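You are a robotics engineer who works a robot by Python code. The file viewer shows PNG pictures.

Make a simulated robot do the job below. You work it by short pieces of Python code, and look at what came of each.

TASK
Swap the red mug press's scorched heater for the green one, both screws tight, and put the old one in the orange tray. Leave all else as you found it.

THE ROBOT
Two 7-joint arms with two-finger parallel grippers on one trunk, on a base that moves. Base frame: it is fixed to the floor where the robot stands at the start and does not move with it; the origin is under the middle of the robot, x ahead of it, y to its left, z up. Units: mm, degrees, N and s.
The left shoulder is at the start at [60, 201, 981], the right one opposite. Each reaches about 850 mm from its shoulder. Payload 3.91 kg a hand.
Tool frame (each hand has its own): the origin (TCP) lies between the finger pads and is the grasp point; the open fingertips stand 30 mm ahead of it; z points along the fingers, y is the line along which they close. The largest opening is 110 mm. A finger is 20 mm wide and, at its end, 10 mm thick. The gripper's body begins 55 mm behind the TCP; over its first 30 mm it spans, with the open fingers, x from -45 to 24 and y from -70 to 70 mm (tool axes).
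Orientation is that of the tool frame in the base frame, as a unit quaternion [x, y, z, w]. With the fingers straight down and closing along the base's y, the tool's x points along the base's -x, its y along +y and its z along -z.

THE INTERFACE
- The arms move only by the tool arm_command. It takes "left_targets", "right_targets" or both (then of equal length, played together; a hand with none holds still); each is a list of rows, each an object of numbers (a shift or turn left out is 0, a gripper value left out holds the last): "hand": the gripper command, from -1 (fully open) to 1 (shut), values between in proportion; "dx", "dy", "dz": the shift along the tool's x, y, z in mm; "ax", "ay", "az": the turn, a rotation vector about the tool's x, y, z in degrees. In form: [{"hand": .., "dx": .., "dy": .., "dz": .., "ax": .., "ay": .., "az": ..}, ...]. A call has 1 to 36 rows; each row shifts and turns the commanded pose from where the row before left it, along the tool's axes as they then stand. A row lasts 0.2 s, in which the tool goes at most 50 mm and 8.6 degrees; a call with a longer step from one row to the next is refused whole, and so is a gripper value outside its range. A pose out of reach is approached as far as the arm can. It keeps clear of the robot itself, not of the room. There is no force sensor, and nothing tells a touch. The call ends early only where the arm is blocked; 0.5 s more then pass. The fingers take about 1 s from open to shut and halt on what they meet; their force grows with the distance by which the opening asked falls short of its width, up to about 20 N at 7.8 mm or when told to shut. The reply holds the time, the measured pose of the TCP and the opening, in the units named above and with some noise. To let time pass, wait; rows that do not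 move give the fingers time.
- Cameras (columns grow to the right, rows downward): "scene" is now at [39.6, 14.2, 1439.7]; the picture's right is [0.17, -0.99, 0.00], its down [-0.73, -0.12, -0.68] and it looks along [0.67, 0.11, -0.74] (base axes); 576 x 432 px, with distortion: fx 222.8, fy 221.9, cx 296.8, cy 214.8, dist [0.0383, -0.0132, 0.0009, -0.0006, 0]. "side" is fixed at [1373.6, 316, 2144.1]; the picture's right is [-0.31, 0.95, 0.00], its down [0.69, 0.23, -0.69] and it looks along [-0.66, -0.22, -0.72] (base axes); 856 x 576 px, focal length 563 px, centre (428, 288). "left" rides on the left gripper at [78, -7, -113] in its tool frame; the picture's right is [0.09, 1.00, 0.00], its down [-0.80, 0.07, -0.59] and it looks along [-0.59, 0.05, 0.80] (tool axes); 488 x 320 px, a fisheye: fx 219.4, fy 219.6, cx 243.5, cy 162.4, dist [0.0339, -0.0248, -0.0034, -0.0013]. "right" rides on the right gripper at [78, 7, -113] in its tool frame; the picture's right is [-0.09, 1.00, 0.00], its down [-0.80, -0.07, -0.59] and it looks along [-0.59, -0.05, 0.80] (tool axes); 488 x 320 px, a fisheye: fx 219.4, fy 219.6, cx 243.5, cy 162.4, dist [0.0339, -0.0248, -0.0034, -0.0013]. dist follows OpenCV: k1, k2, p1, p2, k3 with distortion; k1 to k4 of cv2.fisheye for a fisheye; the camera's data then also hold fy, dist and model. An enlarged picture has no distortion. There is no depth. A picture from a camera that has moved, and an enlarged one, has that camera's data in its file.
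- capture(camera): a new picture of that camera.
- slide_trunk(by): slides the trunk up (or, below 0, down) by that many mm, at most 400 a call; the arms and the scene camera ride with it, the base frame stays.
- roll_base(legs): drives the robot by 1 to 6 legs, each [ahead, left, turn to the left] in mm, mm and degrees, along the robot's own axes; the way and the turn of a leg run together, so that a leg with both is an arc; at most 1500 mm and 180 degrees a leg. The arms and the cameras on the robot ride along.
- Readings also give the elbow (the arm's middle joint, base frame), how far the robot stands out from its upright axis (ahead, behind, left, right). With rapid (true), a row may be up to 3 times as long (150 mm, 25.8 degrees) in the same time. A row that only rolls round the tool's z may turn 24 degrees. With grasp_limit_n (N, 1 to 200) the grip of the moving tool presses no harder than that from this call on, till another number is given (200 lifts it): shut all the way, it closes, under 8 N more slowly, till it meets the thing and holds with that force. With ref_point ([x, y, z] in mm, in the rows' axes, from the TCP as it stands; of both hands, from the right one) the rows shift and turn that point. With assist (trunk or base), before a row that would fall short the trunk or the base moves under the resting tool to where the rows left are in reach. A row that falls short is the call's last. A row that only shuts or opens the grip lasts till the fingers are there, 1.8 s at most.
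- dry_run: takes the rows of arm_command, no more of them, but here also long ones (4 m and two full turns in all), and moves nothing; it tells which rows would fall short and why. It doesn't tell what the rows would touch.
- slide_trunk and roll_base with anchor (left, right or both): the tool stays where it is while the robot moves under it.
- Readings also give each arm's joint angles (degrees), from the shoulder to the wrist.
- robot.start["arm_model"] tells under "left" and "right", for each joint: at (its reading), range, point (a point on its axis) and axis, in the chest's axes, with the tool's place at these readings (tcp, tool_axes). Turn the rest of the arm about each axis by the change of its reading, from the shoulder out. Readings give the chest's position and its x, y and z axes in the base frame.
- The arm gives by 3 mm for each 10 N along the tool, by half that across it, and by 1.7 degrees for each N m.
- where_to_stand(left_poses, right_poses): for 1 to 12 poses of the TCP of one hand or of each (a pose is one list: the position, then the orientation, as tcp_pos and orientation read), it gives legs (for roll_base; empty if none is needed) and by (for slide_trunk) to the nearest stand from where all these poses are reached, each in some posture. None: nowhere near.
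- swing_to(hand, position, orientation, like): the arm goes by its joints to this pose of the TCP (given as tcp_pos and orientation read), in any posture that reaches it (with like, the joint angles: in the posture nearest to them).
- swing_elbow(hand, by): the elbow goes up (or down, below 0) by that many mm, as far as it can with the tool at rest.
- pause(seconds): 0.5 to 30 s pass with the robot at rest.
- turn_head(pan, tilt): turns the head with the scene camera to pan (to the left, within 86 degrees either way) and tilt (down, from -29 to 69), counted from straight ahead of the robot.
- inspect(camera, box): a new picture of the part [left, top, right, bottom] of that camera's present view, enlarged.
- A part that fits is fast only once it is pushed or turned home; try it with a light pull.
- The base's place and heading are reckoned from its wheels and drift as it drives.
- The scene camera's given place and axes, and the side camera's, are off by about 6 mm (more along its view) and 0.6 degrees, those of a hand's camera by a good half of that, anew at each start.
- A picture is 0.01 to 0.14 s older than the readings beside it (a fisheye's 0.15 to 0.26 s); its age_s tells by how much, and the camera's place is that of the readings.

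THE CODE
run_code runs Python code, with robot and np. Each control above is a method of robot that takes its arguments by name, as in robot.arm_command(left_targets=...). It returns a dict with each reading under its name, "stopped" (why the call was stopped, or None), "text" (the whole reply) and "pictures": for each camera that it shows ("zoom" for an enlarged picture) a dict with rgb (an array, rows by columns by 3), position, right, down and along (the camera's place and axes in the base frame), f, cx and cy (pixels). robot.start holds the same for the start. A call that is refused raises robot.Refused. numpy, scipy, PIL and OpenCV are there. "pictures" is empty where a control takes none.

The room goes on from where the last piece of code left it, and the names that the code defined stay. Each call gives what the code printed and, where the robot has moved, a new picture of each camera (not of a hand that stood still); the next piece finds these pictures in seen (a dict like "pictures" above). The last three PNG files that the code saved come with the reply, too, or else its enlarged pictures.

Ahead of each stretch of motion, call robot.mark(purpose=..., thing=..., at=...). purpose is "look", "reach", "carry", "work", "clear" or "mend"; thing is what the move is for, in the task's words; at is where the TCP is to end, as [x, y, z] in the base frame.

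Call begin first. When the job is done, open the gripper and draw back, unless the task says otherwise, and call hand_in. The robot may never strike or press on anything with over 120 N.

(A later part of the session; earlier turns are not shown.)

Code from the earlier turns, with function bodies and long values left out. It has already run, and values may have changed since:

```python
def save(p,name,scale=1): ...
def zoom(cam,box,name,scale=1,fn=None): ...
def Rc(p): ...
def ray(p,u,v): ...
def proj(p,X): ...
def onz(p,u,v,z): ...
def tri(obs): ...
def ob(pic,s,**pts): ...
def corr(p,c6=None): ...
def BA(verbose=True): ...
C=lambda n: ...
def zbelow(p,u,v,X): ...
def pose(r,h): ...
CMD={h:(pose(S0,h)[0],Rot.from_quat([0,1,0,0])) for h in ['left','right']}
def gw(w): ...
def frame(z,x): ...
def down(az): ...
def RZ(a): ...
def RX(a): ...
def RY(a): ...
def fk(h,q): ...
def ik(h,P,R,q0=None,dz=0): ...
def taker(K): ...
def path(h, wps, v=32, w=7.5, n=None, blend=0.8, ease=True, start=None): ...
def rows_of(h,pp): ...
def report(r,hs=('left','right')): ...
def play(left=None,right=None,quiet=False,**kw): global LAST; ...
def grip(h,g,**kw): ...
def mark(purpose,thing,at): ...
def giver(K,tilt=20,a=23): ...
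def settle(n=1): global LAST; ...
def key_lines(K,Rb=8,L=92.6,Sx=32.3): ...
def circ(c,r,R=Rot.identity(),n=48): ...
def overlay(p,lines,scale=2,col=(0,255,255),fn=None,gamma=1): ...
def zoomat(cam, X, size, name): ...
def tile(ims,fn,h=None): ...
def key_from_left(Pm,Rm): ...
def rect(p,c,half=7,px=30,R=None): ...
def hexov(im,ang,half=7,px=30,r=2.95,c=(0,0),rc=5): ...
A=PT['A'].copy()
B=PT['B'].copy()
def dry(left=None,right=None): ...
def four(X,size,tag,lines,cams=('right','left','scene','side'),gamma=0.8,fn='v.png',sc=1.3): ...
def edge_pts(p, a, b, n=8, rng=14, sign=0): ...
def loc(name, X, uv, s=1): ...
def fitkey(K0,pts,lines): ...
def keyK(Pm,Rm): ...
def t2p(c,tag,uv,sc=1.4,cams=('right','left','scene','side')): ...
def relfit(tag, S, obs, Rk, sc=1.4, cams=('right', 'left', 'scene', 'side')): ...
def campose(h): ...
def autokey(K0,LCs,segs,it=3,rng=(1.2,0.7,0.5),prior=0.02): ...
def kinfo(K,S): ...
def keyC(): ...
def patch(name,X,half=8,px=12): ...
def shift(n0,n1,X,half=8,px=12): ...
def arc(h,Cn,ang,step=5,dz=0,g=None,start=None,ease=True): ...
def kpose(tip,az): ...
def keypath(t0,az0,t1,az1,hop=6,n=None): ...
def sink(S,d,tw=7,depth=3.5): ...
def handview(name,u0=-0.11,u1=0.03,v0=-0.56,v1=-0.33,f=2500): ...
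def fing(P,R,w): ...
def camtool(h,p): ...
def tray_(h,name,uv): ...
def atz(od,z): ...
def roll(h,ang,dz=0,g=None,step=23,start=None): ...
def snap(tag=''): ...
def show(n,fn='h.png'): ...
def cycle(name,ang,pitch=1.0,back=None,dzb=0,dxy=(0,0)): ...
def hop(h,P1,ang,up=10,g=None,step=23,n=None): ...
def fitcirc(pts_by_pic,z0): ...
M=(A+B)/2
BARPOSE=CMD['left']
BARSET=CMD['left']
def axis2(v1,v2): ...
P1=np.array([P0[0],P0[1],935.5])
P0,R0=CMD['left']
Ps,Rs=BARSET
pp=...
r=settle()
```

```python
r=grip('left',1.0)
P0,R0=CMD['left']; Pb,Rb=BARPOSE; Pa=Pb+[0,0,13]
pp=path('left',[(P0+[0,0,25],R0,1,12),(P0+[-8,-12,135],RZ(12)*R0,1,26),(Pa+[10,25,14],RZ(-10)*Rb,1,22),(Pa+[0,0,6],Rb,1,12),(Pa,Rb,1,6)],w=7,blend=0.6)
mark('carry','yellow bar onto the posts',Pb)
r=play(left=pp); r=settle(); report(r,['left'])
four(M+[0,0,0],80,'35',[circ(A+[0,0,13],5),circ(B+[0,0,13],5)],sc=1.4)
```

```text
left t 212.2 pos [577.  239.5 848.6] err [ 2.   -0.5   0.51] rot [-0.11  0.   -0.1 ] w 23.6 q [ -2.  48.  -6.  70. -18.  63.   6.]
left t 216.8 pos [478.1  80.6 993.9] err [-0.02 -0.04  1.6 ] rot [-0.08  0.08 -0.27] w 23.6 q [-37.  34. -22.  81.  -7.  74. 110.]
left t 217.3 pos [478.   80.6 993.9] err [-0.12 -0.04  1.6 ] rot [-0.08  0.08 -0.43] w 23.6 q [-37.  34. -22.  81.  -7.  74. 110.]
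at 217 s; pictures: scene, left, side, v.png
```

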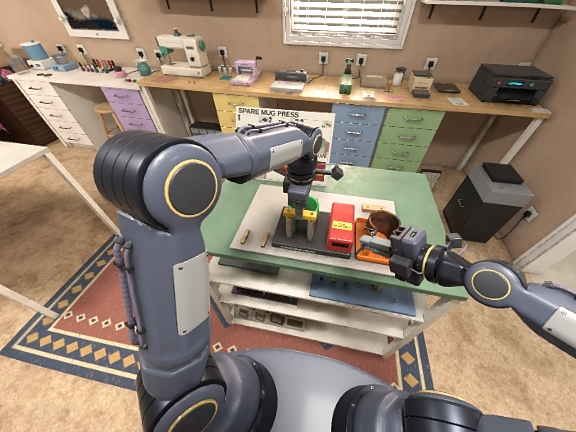

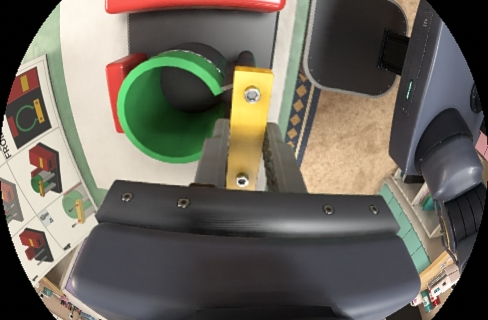

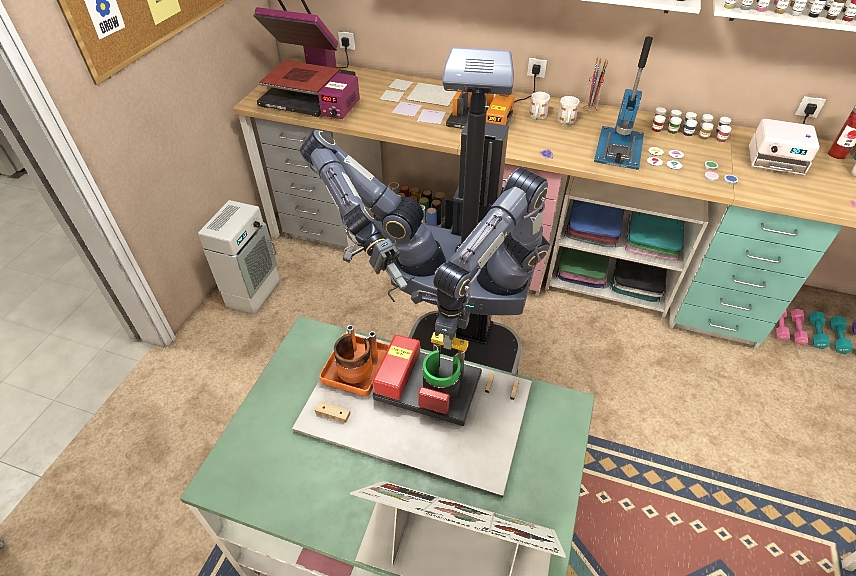

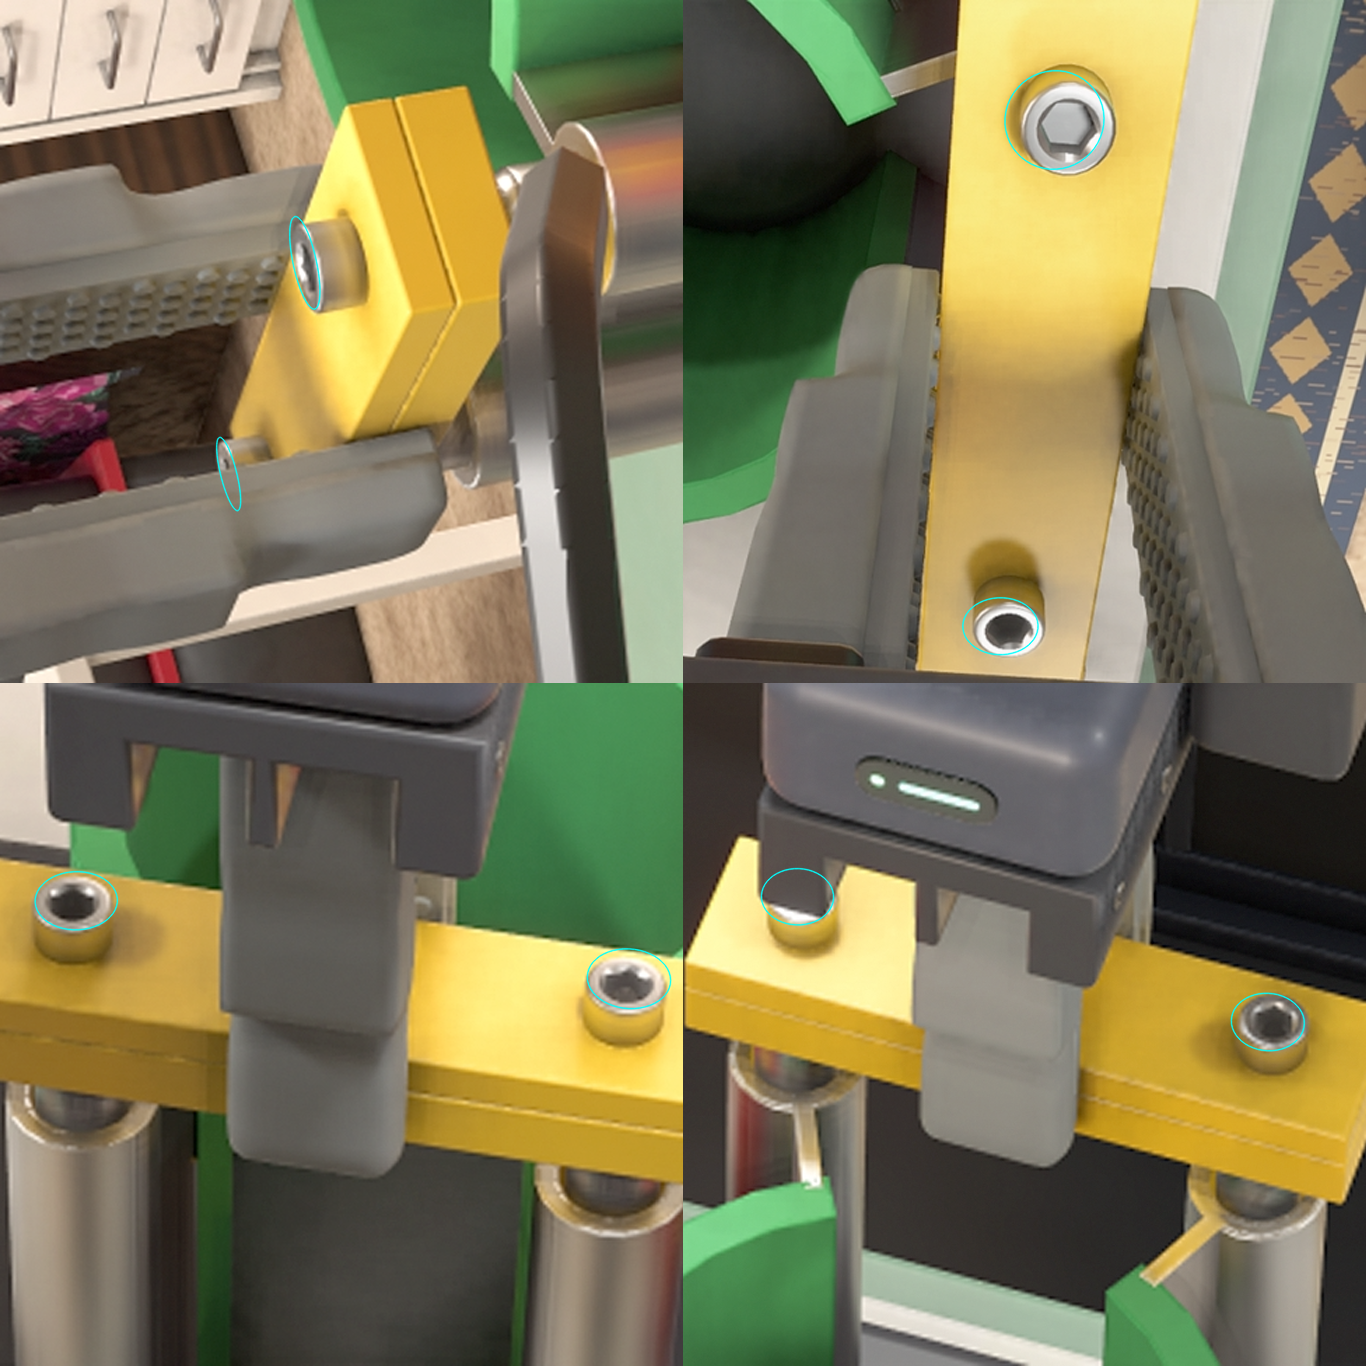

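```python
P0,R0=CMD['left']; P1=P0+[0.25,-0.4,0]
r=play(left=[(P1+[0,0,-z],R0,1) for z in (1.2,3,5,7,9,10.7,12.2,13.3)]); r=settle(); report(r,['left'])
four(M+[0,0,-6],70,'36',[circ(A+[0,0,4.5],5),circ(B+[0,0,4.5],5)],sc=1.4)
```

```text
left t 219.0 pos [479.9  80.4 983.1] err [1.53 0.16 4.1 ] rot [-0.08  0.08 -0.43] w 23.6 q [-37.  35. -22.  82.  -7.  72. 110.]
left t 219.5 pos [480.1  80.4 983.1] err [1.73 0.16 4.1 ] rot [-0.08  0.08 -0.43] w 23.6 q [-37.  35. -22.  82.  -7.  72. 110.]
at 220 s; pictures: scene, left, side, v.png
```

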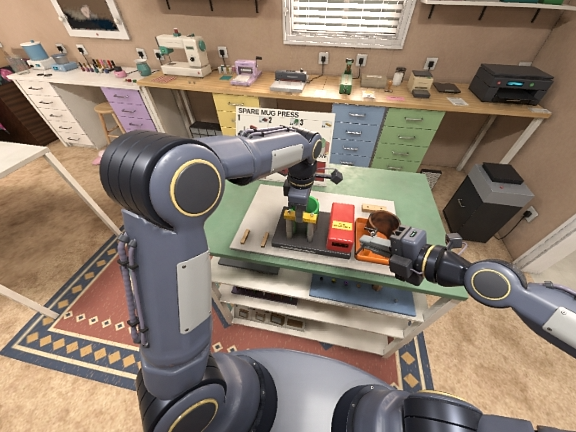

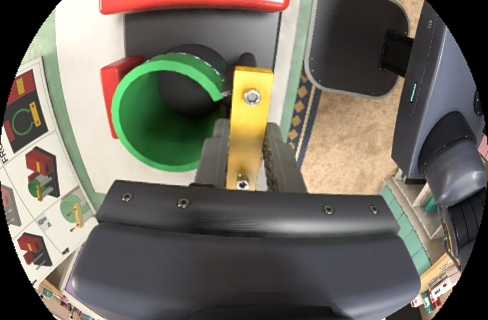

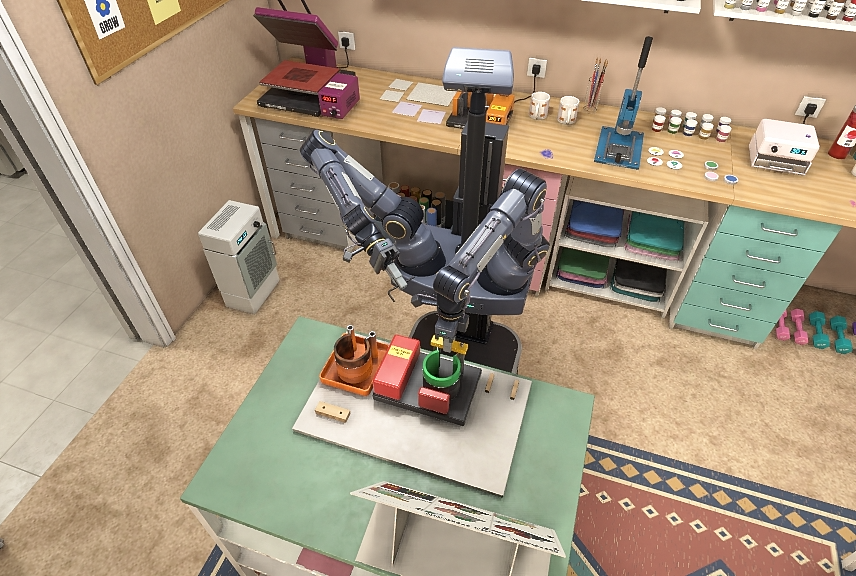

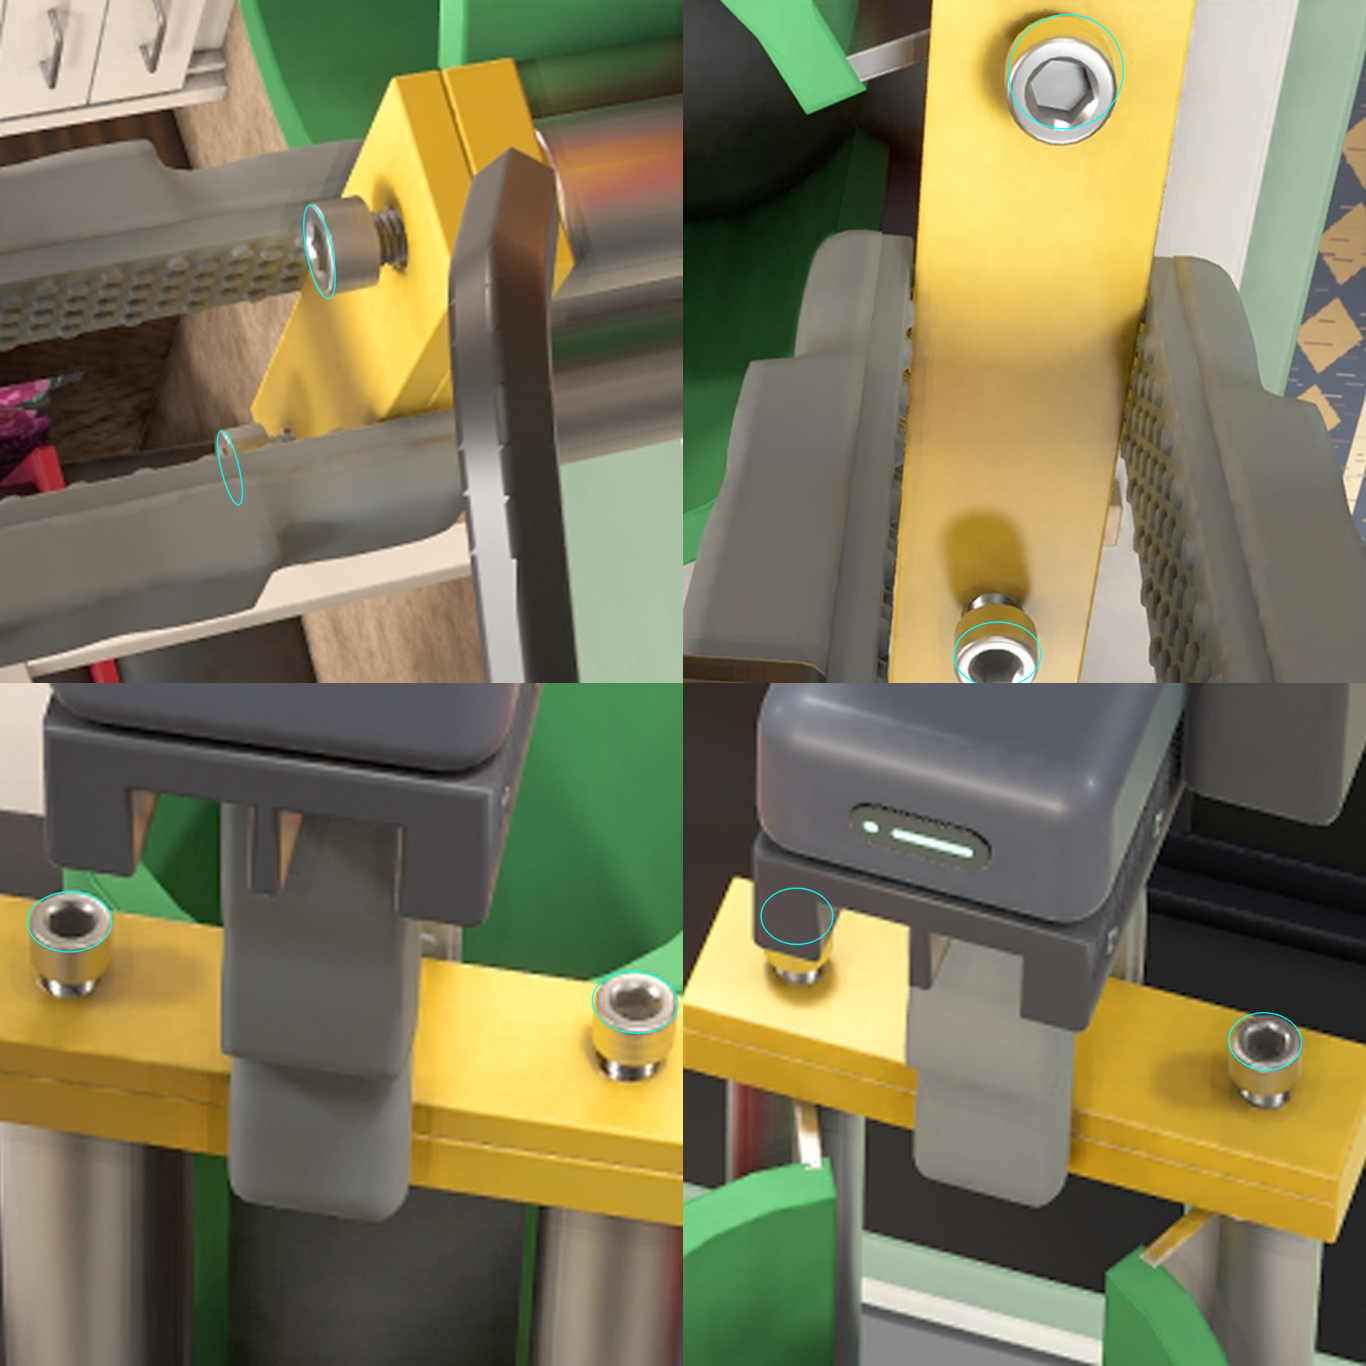

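```python
P0,R0=CMD['left']
mark('clear','yellow bar',P0+[0,0,27])
r=grip('left',gw(34),quiet=True)
PB=np.array([477.8,46.6,996.6]); RB=down(308)
pp=path('left',[(P0+[0,0,26],R0,gw(32),11),(PB+[0,3,11],RZ(-6)*RB,gw(20),12),(PB,RB,gw(17),6)],blend=0.5)
mark('reach','right screw',PB)
r=play(left=pp); r=settle(); snap('B start')
r=grip('left',1.0)
TURN={'A':0,'B':0}
mark('work','screw in the right screw',PB+[0,0,-4.5])
r=play(left=roll('left',-320,dz=-1.6)); TURN['B']-=320; r=settle(); snap('B -320')
four(B+[0,0,2],26,'37',[circ(B+[0,0,4.5],5)],sc=1.4)
show(2)
```

```text
left t 223.4 pos [479.7  46.1 997.4] err [ 1.9 -0.5  0.8] rot [ 0.26  0.   -0.31] w 17.0 q [-44.  38. -28.  78.  -2.  75. 149.]
left t 224.5 pos [479.2  46.9 998.3] err [1.4 0.3 1.7] rot [ 0.05  0.36 -0.31] w 8.8 q [-44.  38. -28.  78.  -2.  75. 149.]
left t 228.0 pos [479.7  46.5 995.5] err [ 1.9 -0.1  0.5] rot [-0.1   0.13 -0.4 ] w 8.6 q [  -5.   40.   37.   78.  -38.   84. -146.]
at 228 s; pictures: scene, left, side, v.png, h.png
```

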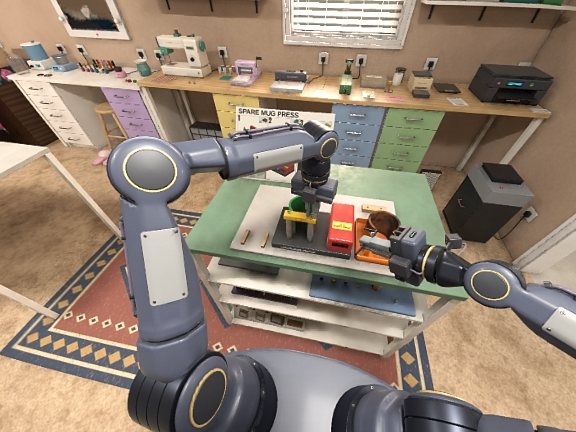

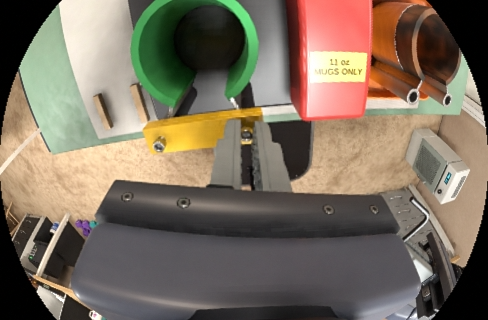

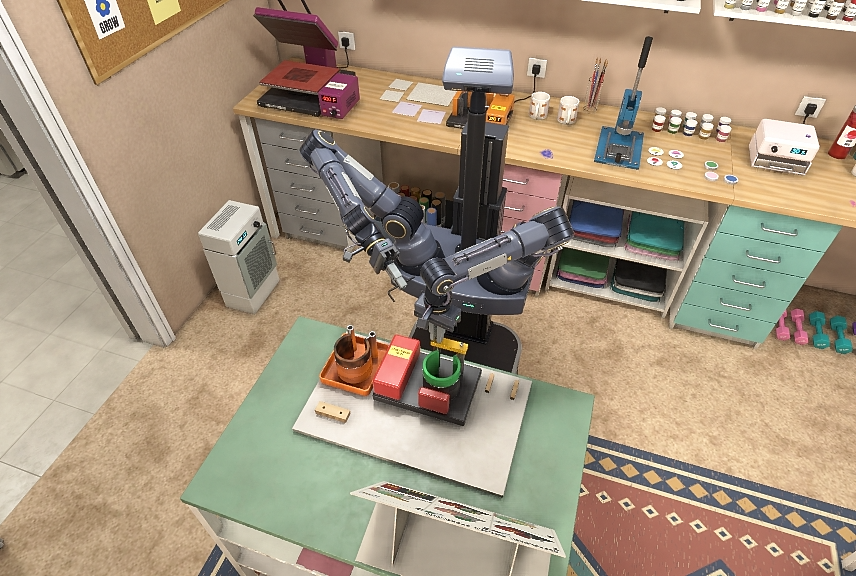

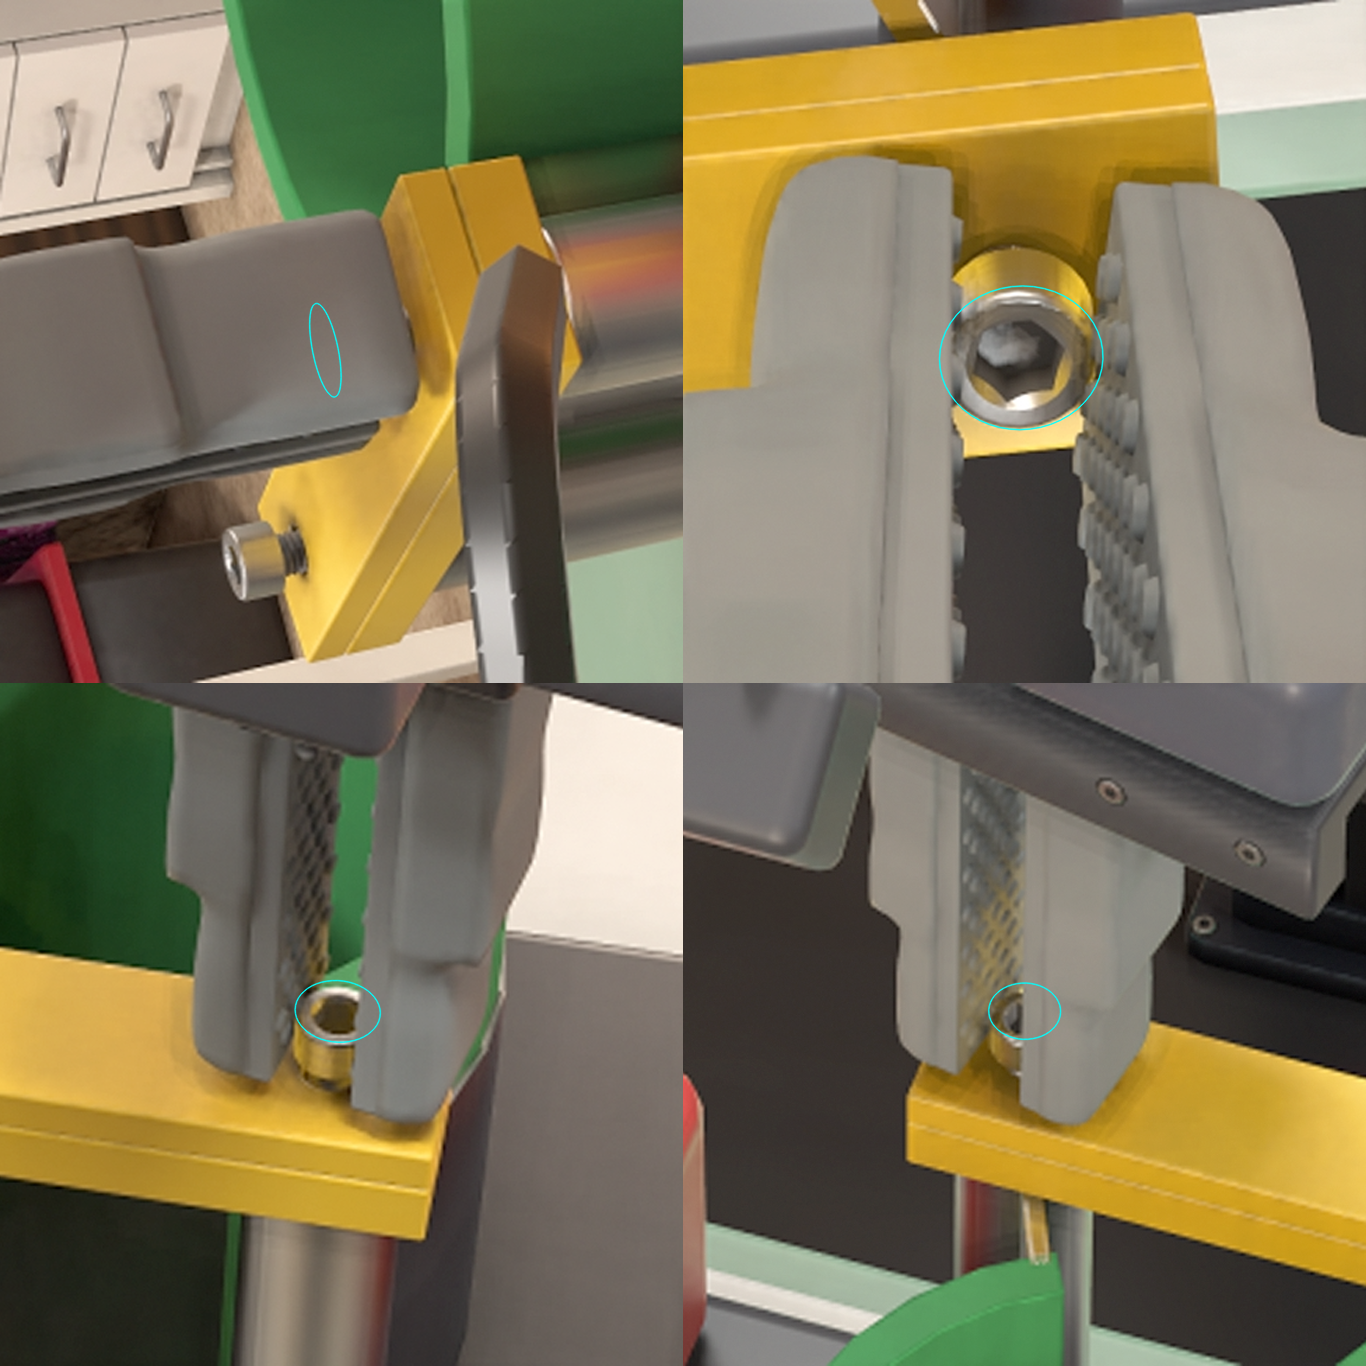

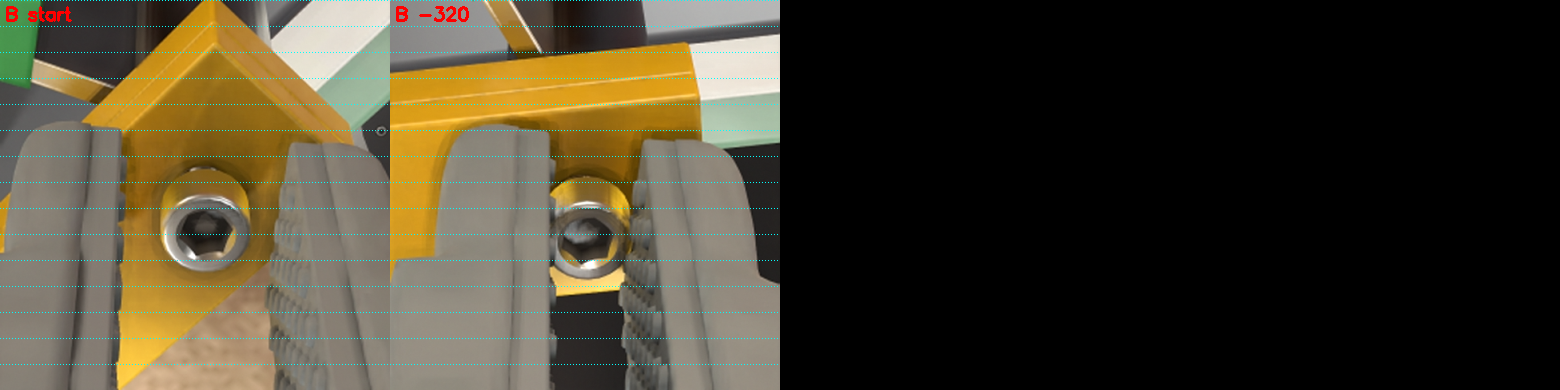

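```python
for i in range(3):
    if not cycle('B',-320,dzb=0.5): break
r=settle()
show(6)
four(B+[0,0,2],26,'38',[circ(B,5)],sc=1.4)
```

```text
B -640 t 236.8 w 9.0 8.9 err [1.7  0.2  3.19] [ 0.02  0.23 -0.52] z 994.61 -145.5
B -960 t 245.3 w 8.9 8.8 err [0.9  0.9  0.48] [ 0.04  0.34 -0.29] z 994.22 -145.2
B -1280 t 253.7 w 8.9 8.8 err [ 1.7  -0.1  -0.33] [ 0.02  0.23 -0.17] z 993.83 -145.3
at 254 s; pictures: scene, left, side, h.png, v.png
```

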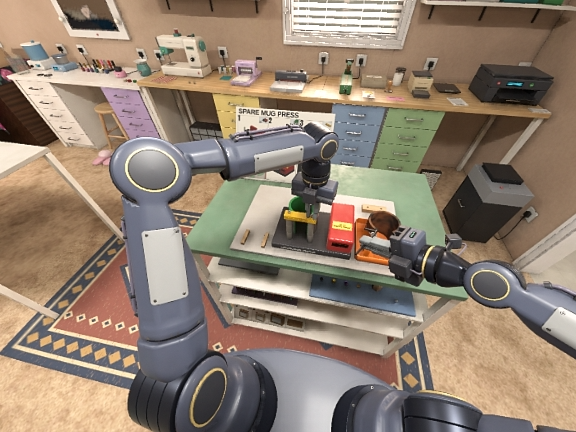

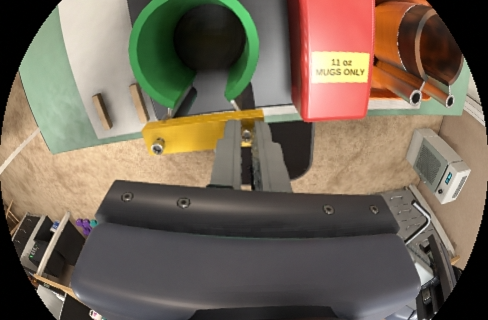

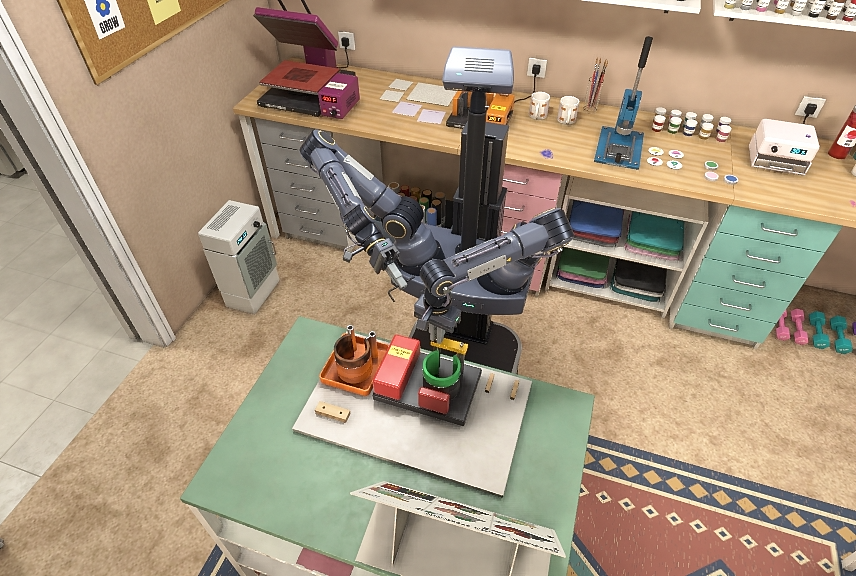

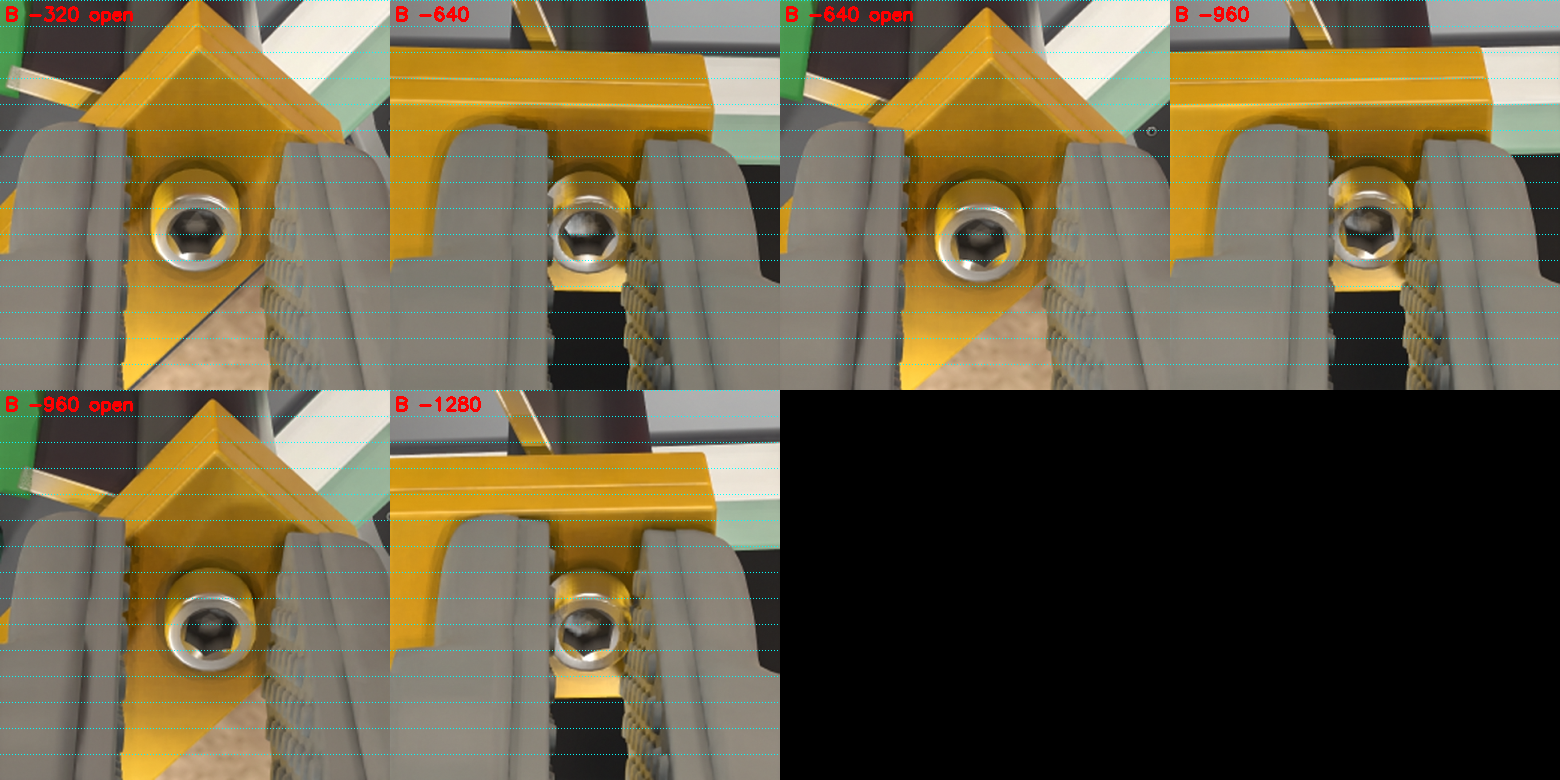

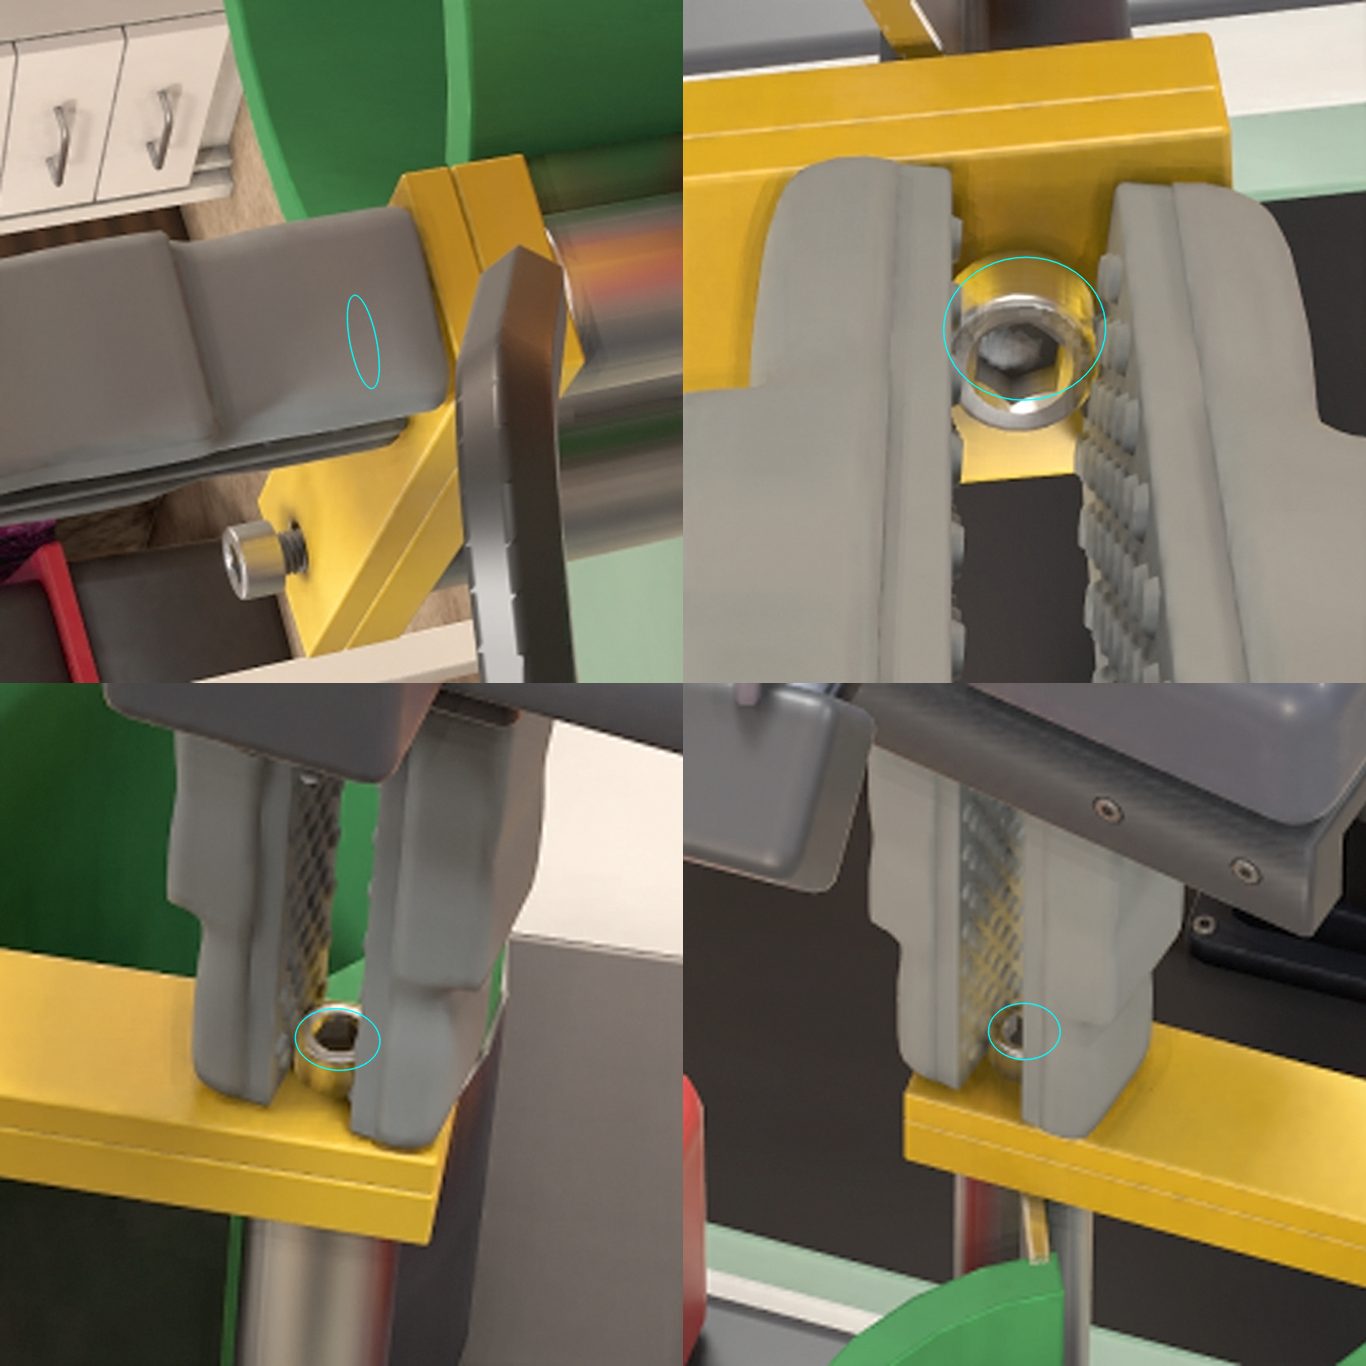

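```python
cycle('B',-320,pitch=0.6,dzb=1.3)
r=settle(); snap('B settled')
show(3)
four(B+[0,0,2],26,'39',[circ(B,5)],sc=1.4)
```

```text
B -1600 t 262.6 w 9.0 8.5 err [ 2.6 -0.5 -0.8] [-0.09  0.24 -0.4 ] z 994.6 -145.1
at 263 s; pictures: scene, side, h.png, v.png
```

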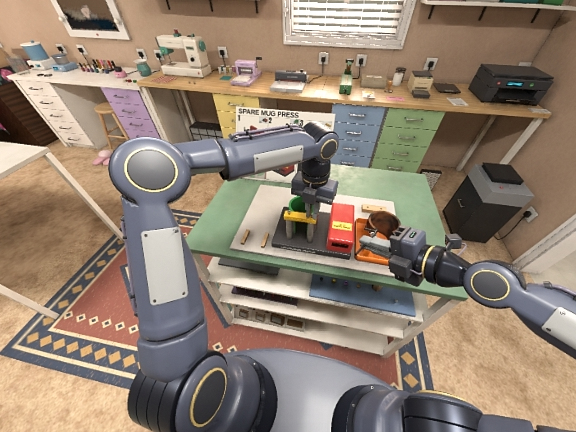

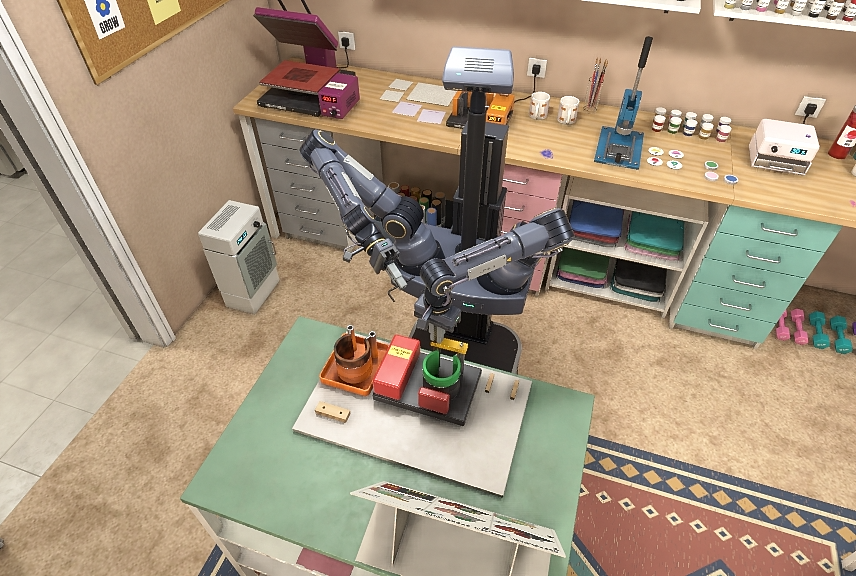

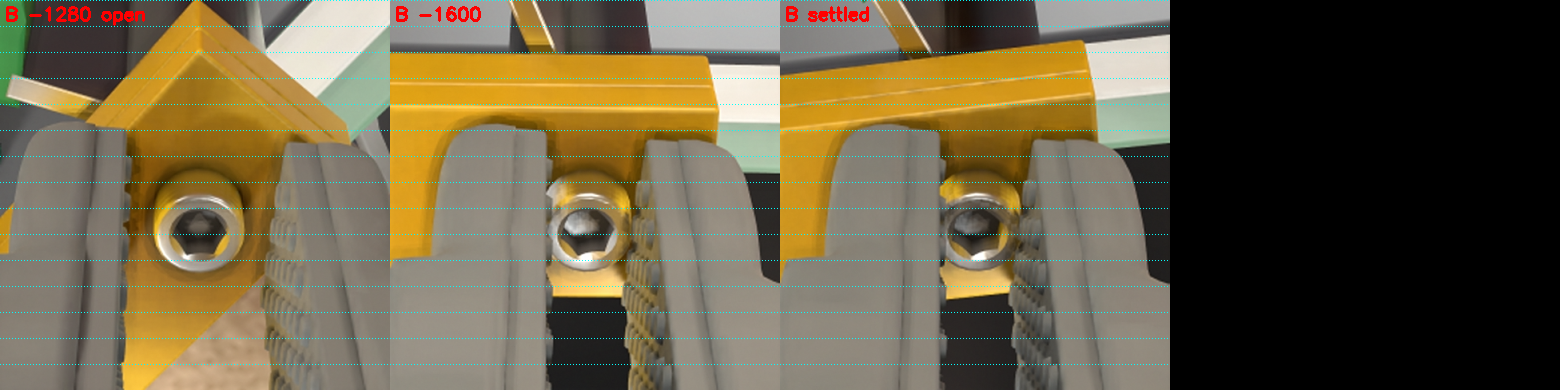

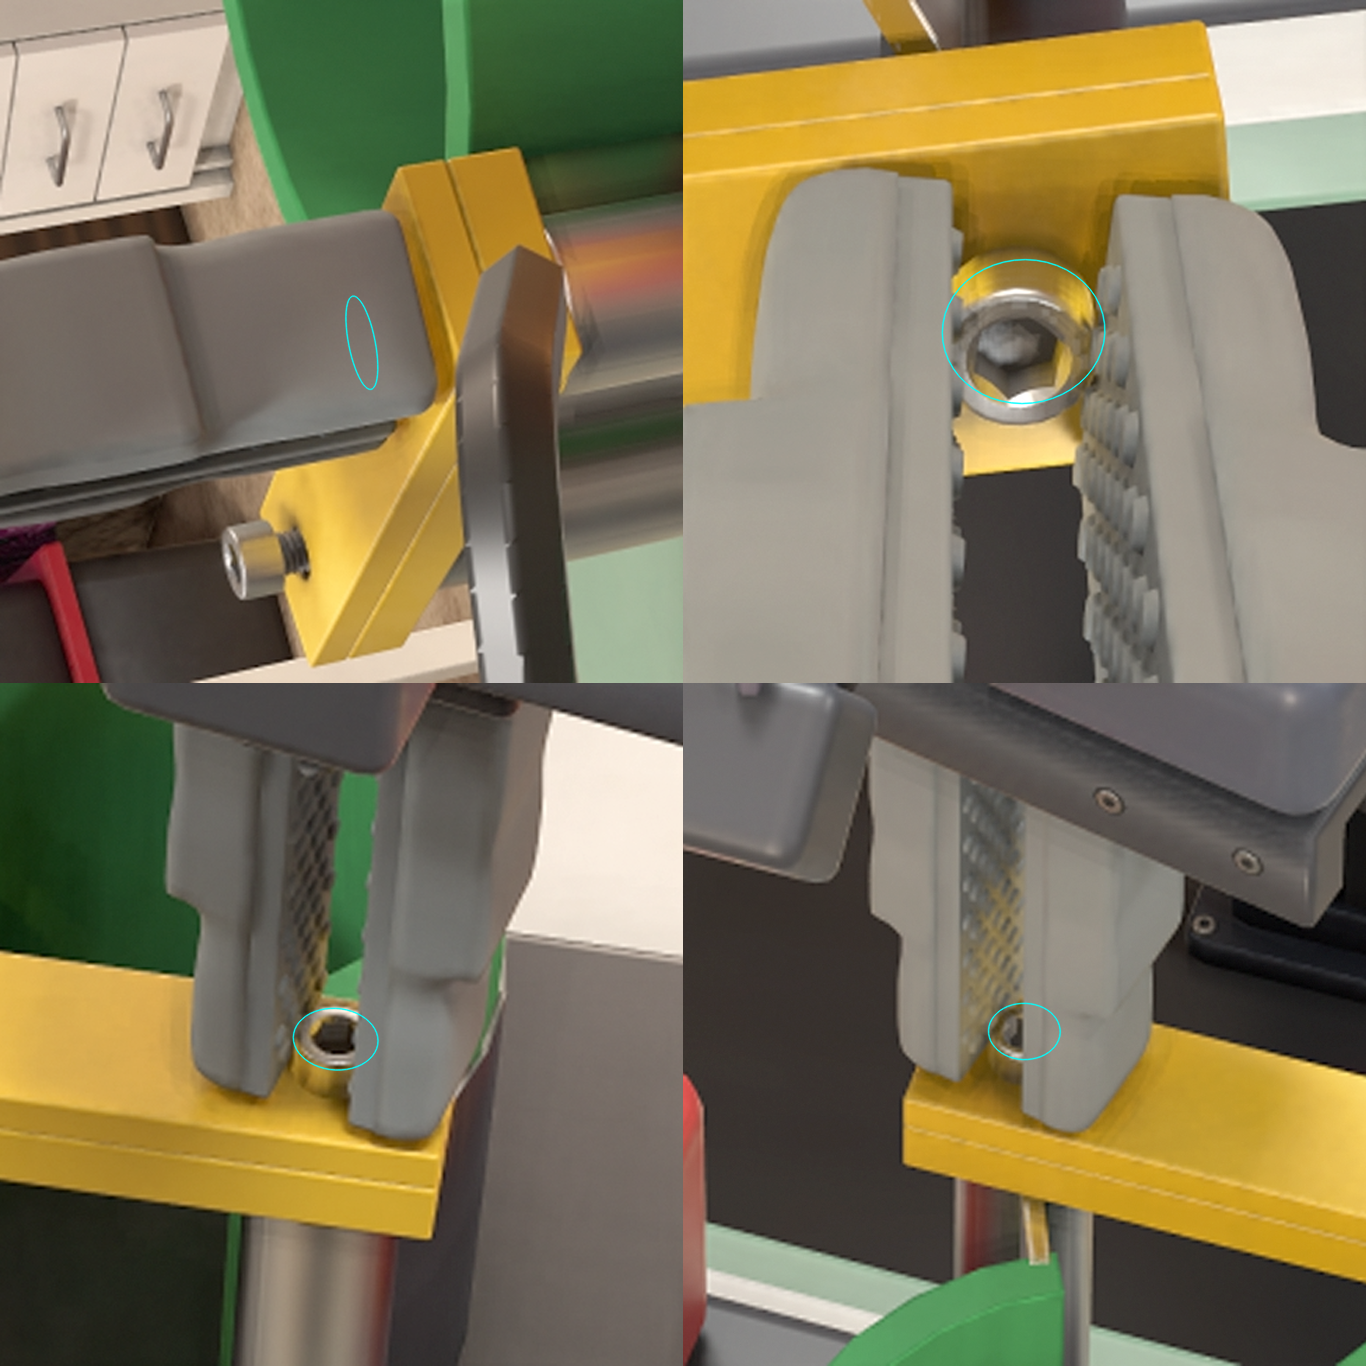

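```python
mark('clear','right screw',CMD['left'][0]+[0,0,10])
r=grip('left',gw(18),quiet=True)
PA=np.array([478.5,114.6,996.5])
mark('reach','left screw',PA)
r=play(left=hop('left',PA,324,up=11,step=21),rapid=True); r=settle(); snap('A start')
four(M+[0,0,2],60,'40',[circ(B,5),circ(A+[0,0,4.5],5)],sc=1.4,cams=('right','scene','side'))
show(1)
```

```text
left t 267.5 pos [479.6 114.5 995.1] err [ 1.1 -0.1 -1.4] rot [0.15 0.06 0.1 ] w 17.8 q [-37.  32. -26.  83.  -6.  73. 148.]
at 268 s; pictures: scene, left, side, h.png
```

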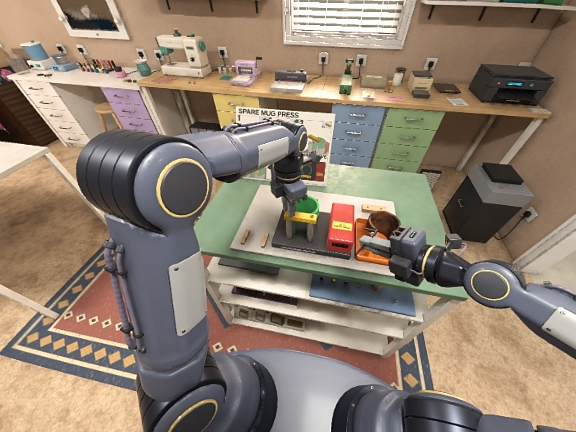

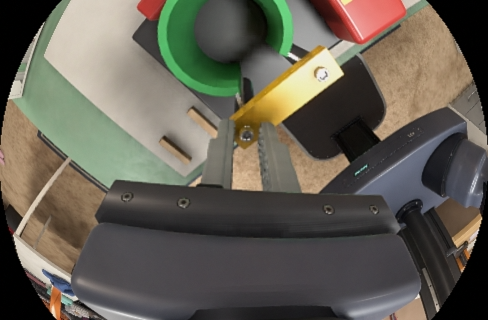

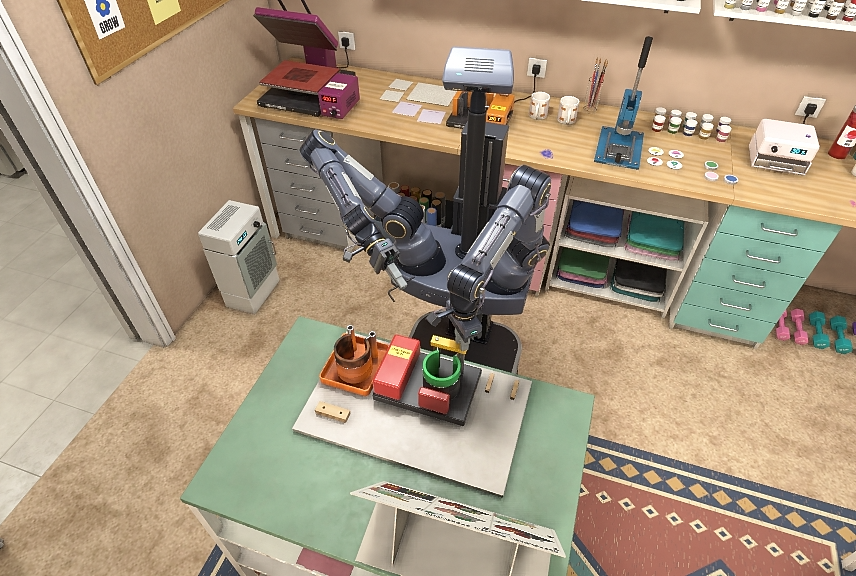

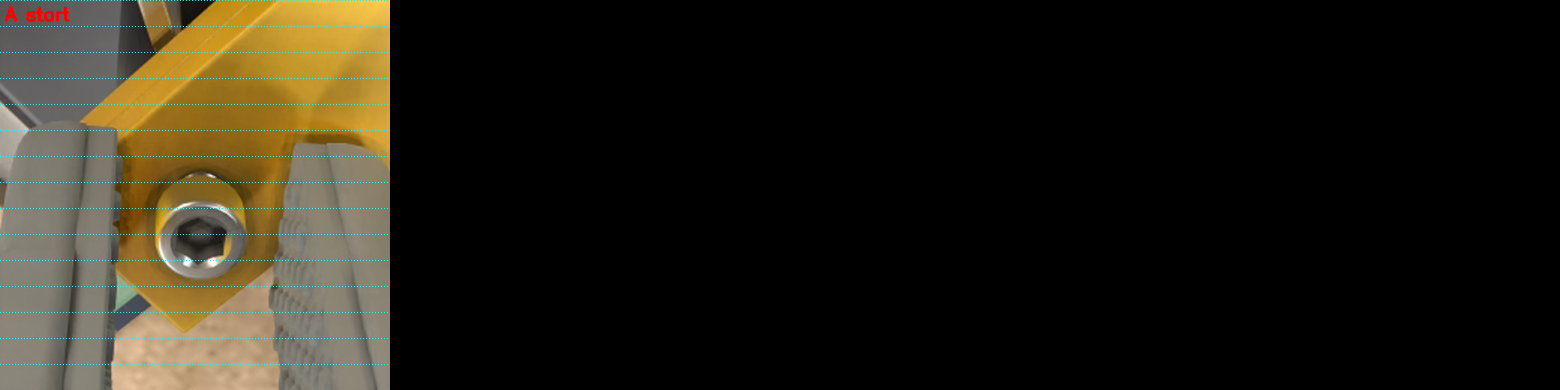

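```python
mark('work','screw in the left screw',PA+[0,0,-3])
r=grip('left',1.0,quiet=True)
r=play(left=roll('left',-320,dz=-1.3)); TURN['A']=-320; snap('A -320')
for i in range(3):
    if not cycle('A',-320,dzb=0.75): break
r=settle()
show(7)
four(A+[0,0,2],26,'41',[circ(A,5),circ(B,5)],sc=1.4)
```

```text
left t 272.6 pos [480.  114.1 996.3] err [ 1.5 -0.5  1.1] rot [-0.14 -0.34 -0.38] w 8.4 q [   4.   34.   36.   83.  -37.   82. -150.]
A -640 t 282.1 w 8.9 8.9 err [ 1.5  -0.7  -0.16] [ 0.13  0.22 -0.72] z 995.06 -150.2
A -960 t 290.1 w 9.2 9.2 err [1.1  0.1  0.98] [-0.11  0.12 -0.49] z 994.92 -150.3
A -1280 t 298.6 w 9.0 9.0 err [0.5  0.3  0.02] [-0.09  0.35 -0.49] z 994.78 -149.9
at 299 s; pictures: scene, left, side, h.png, v.png
```

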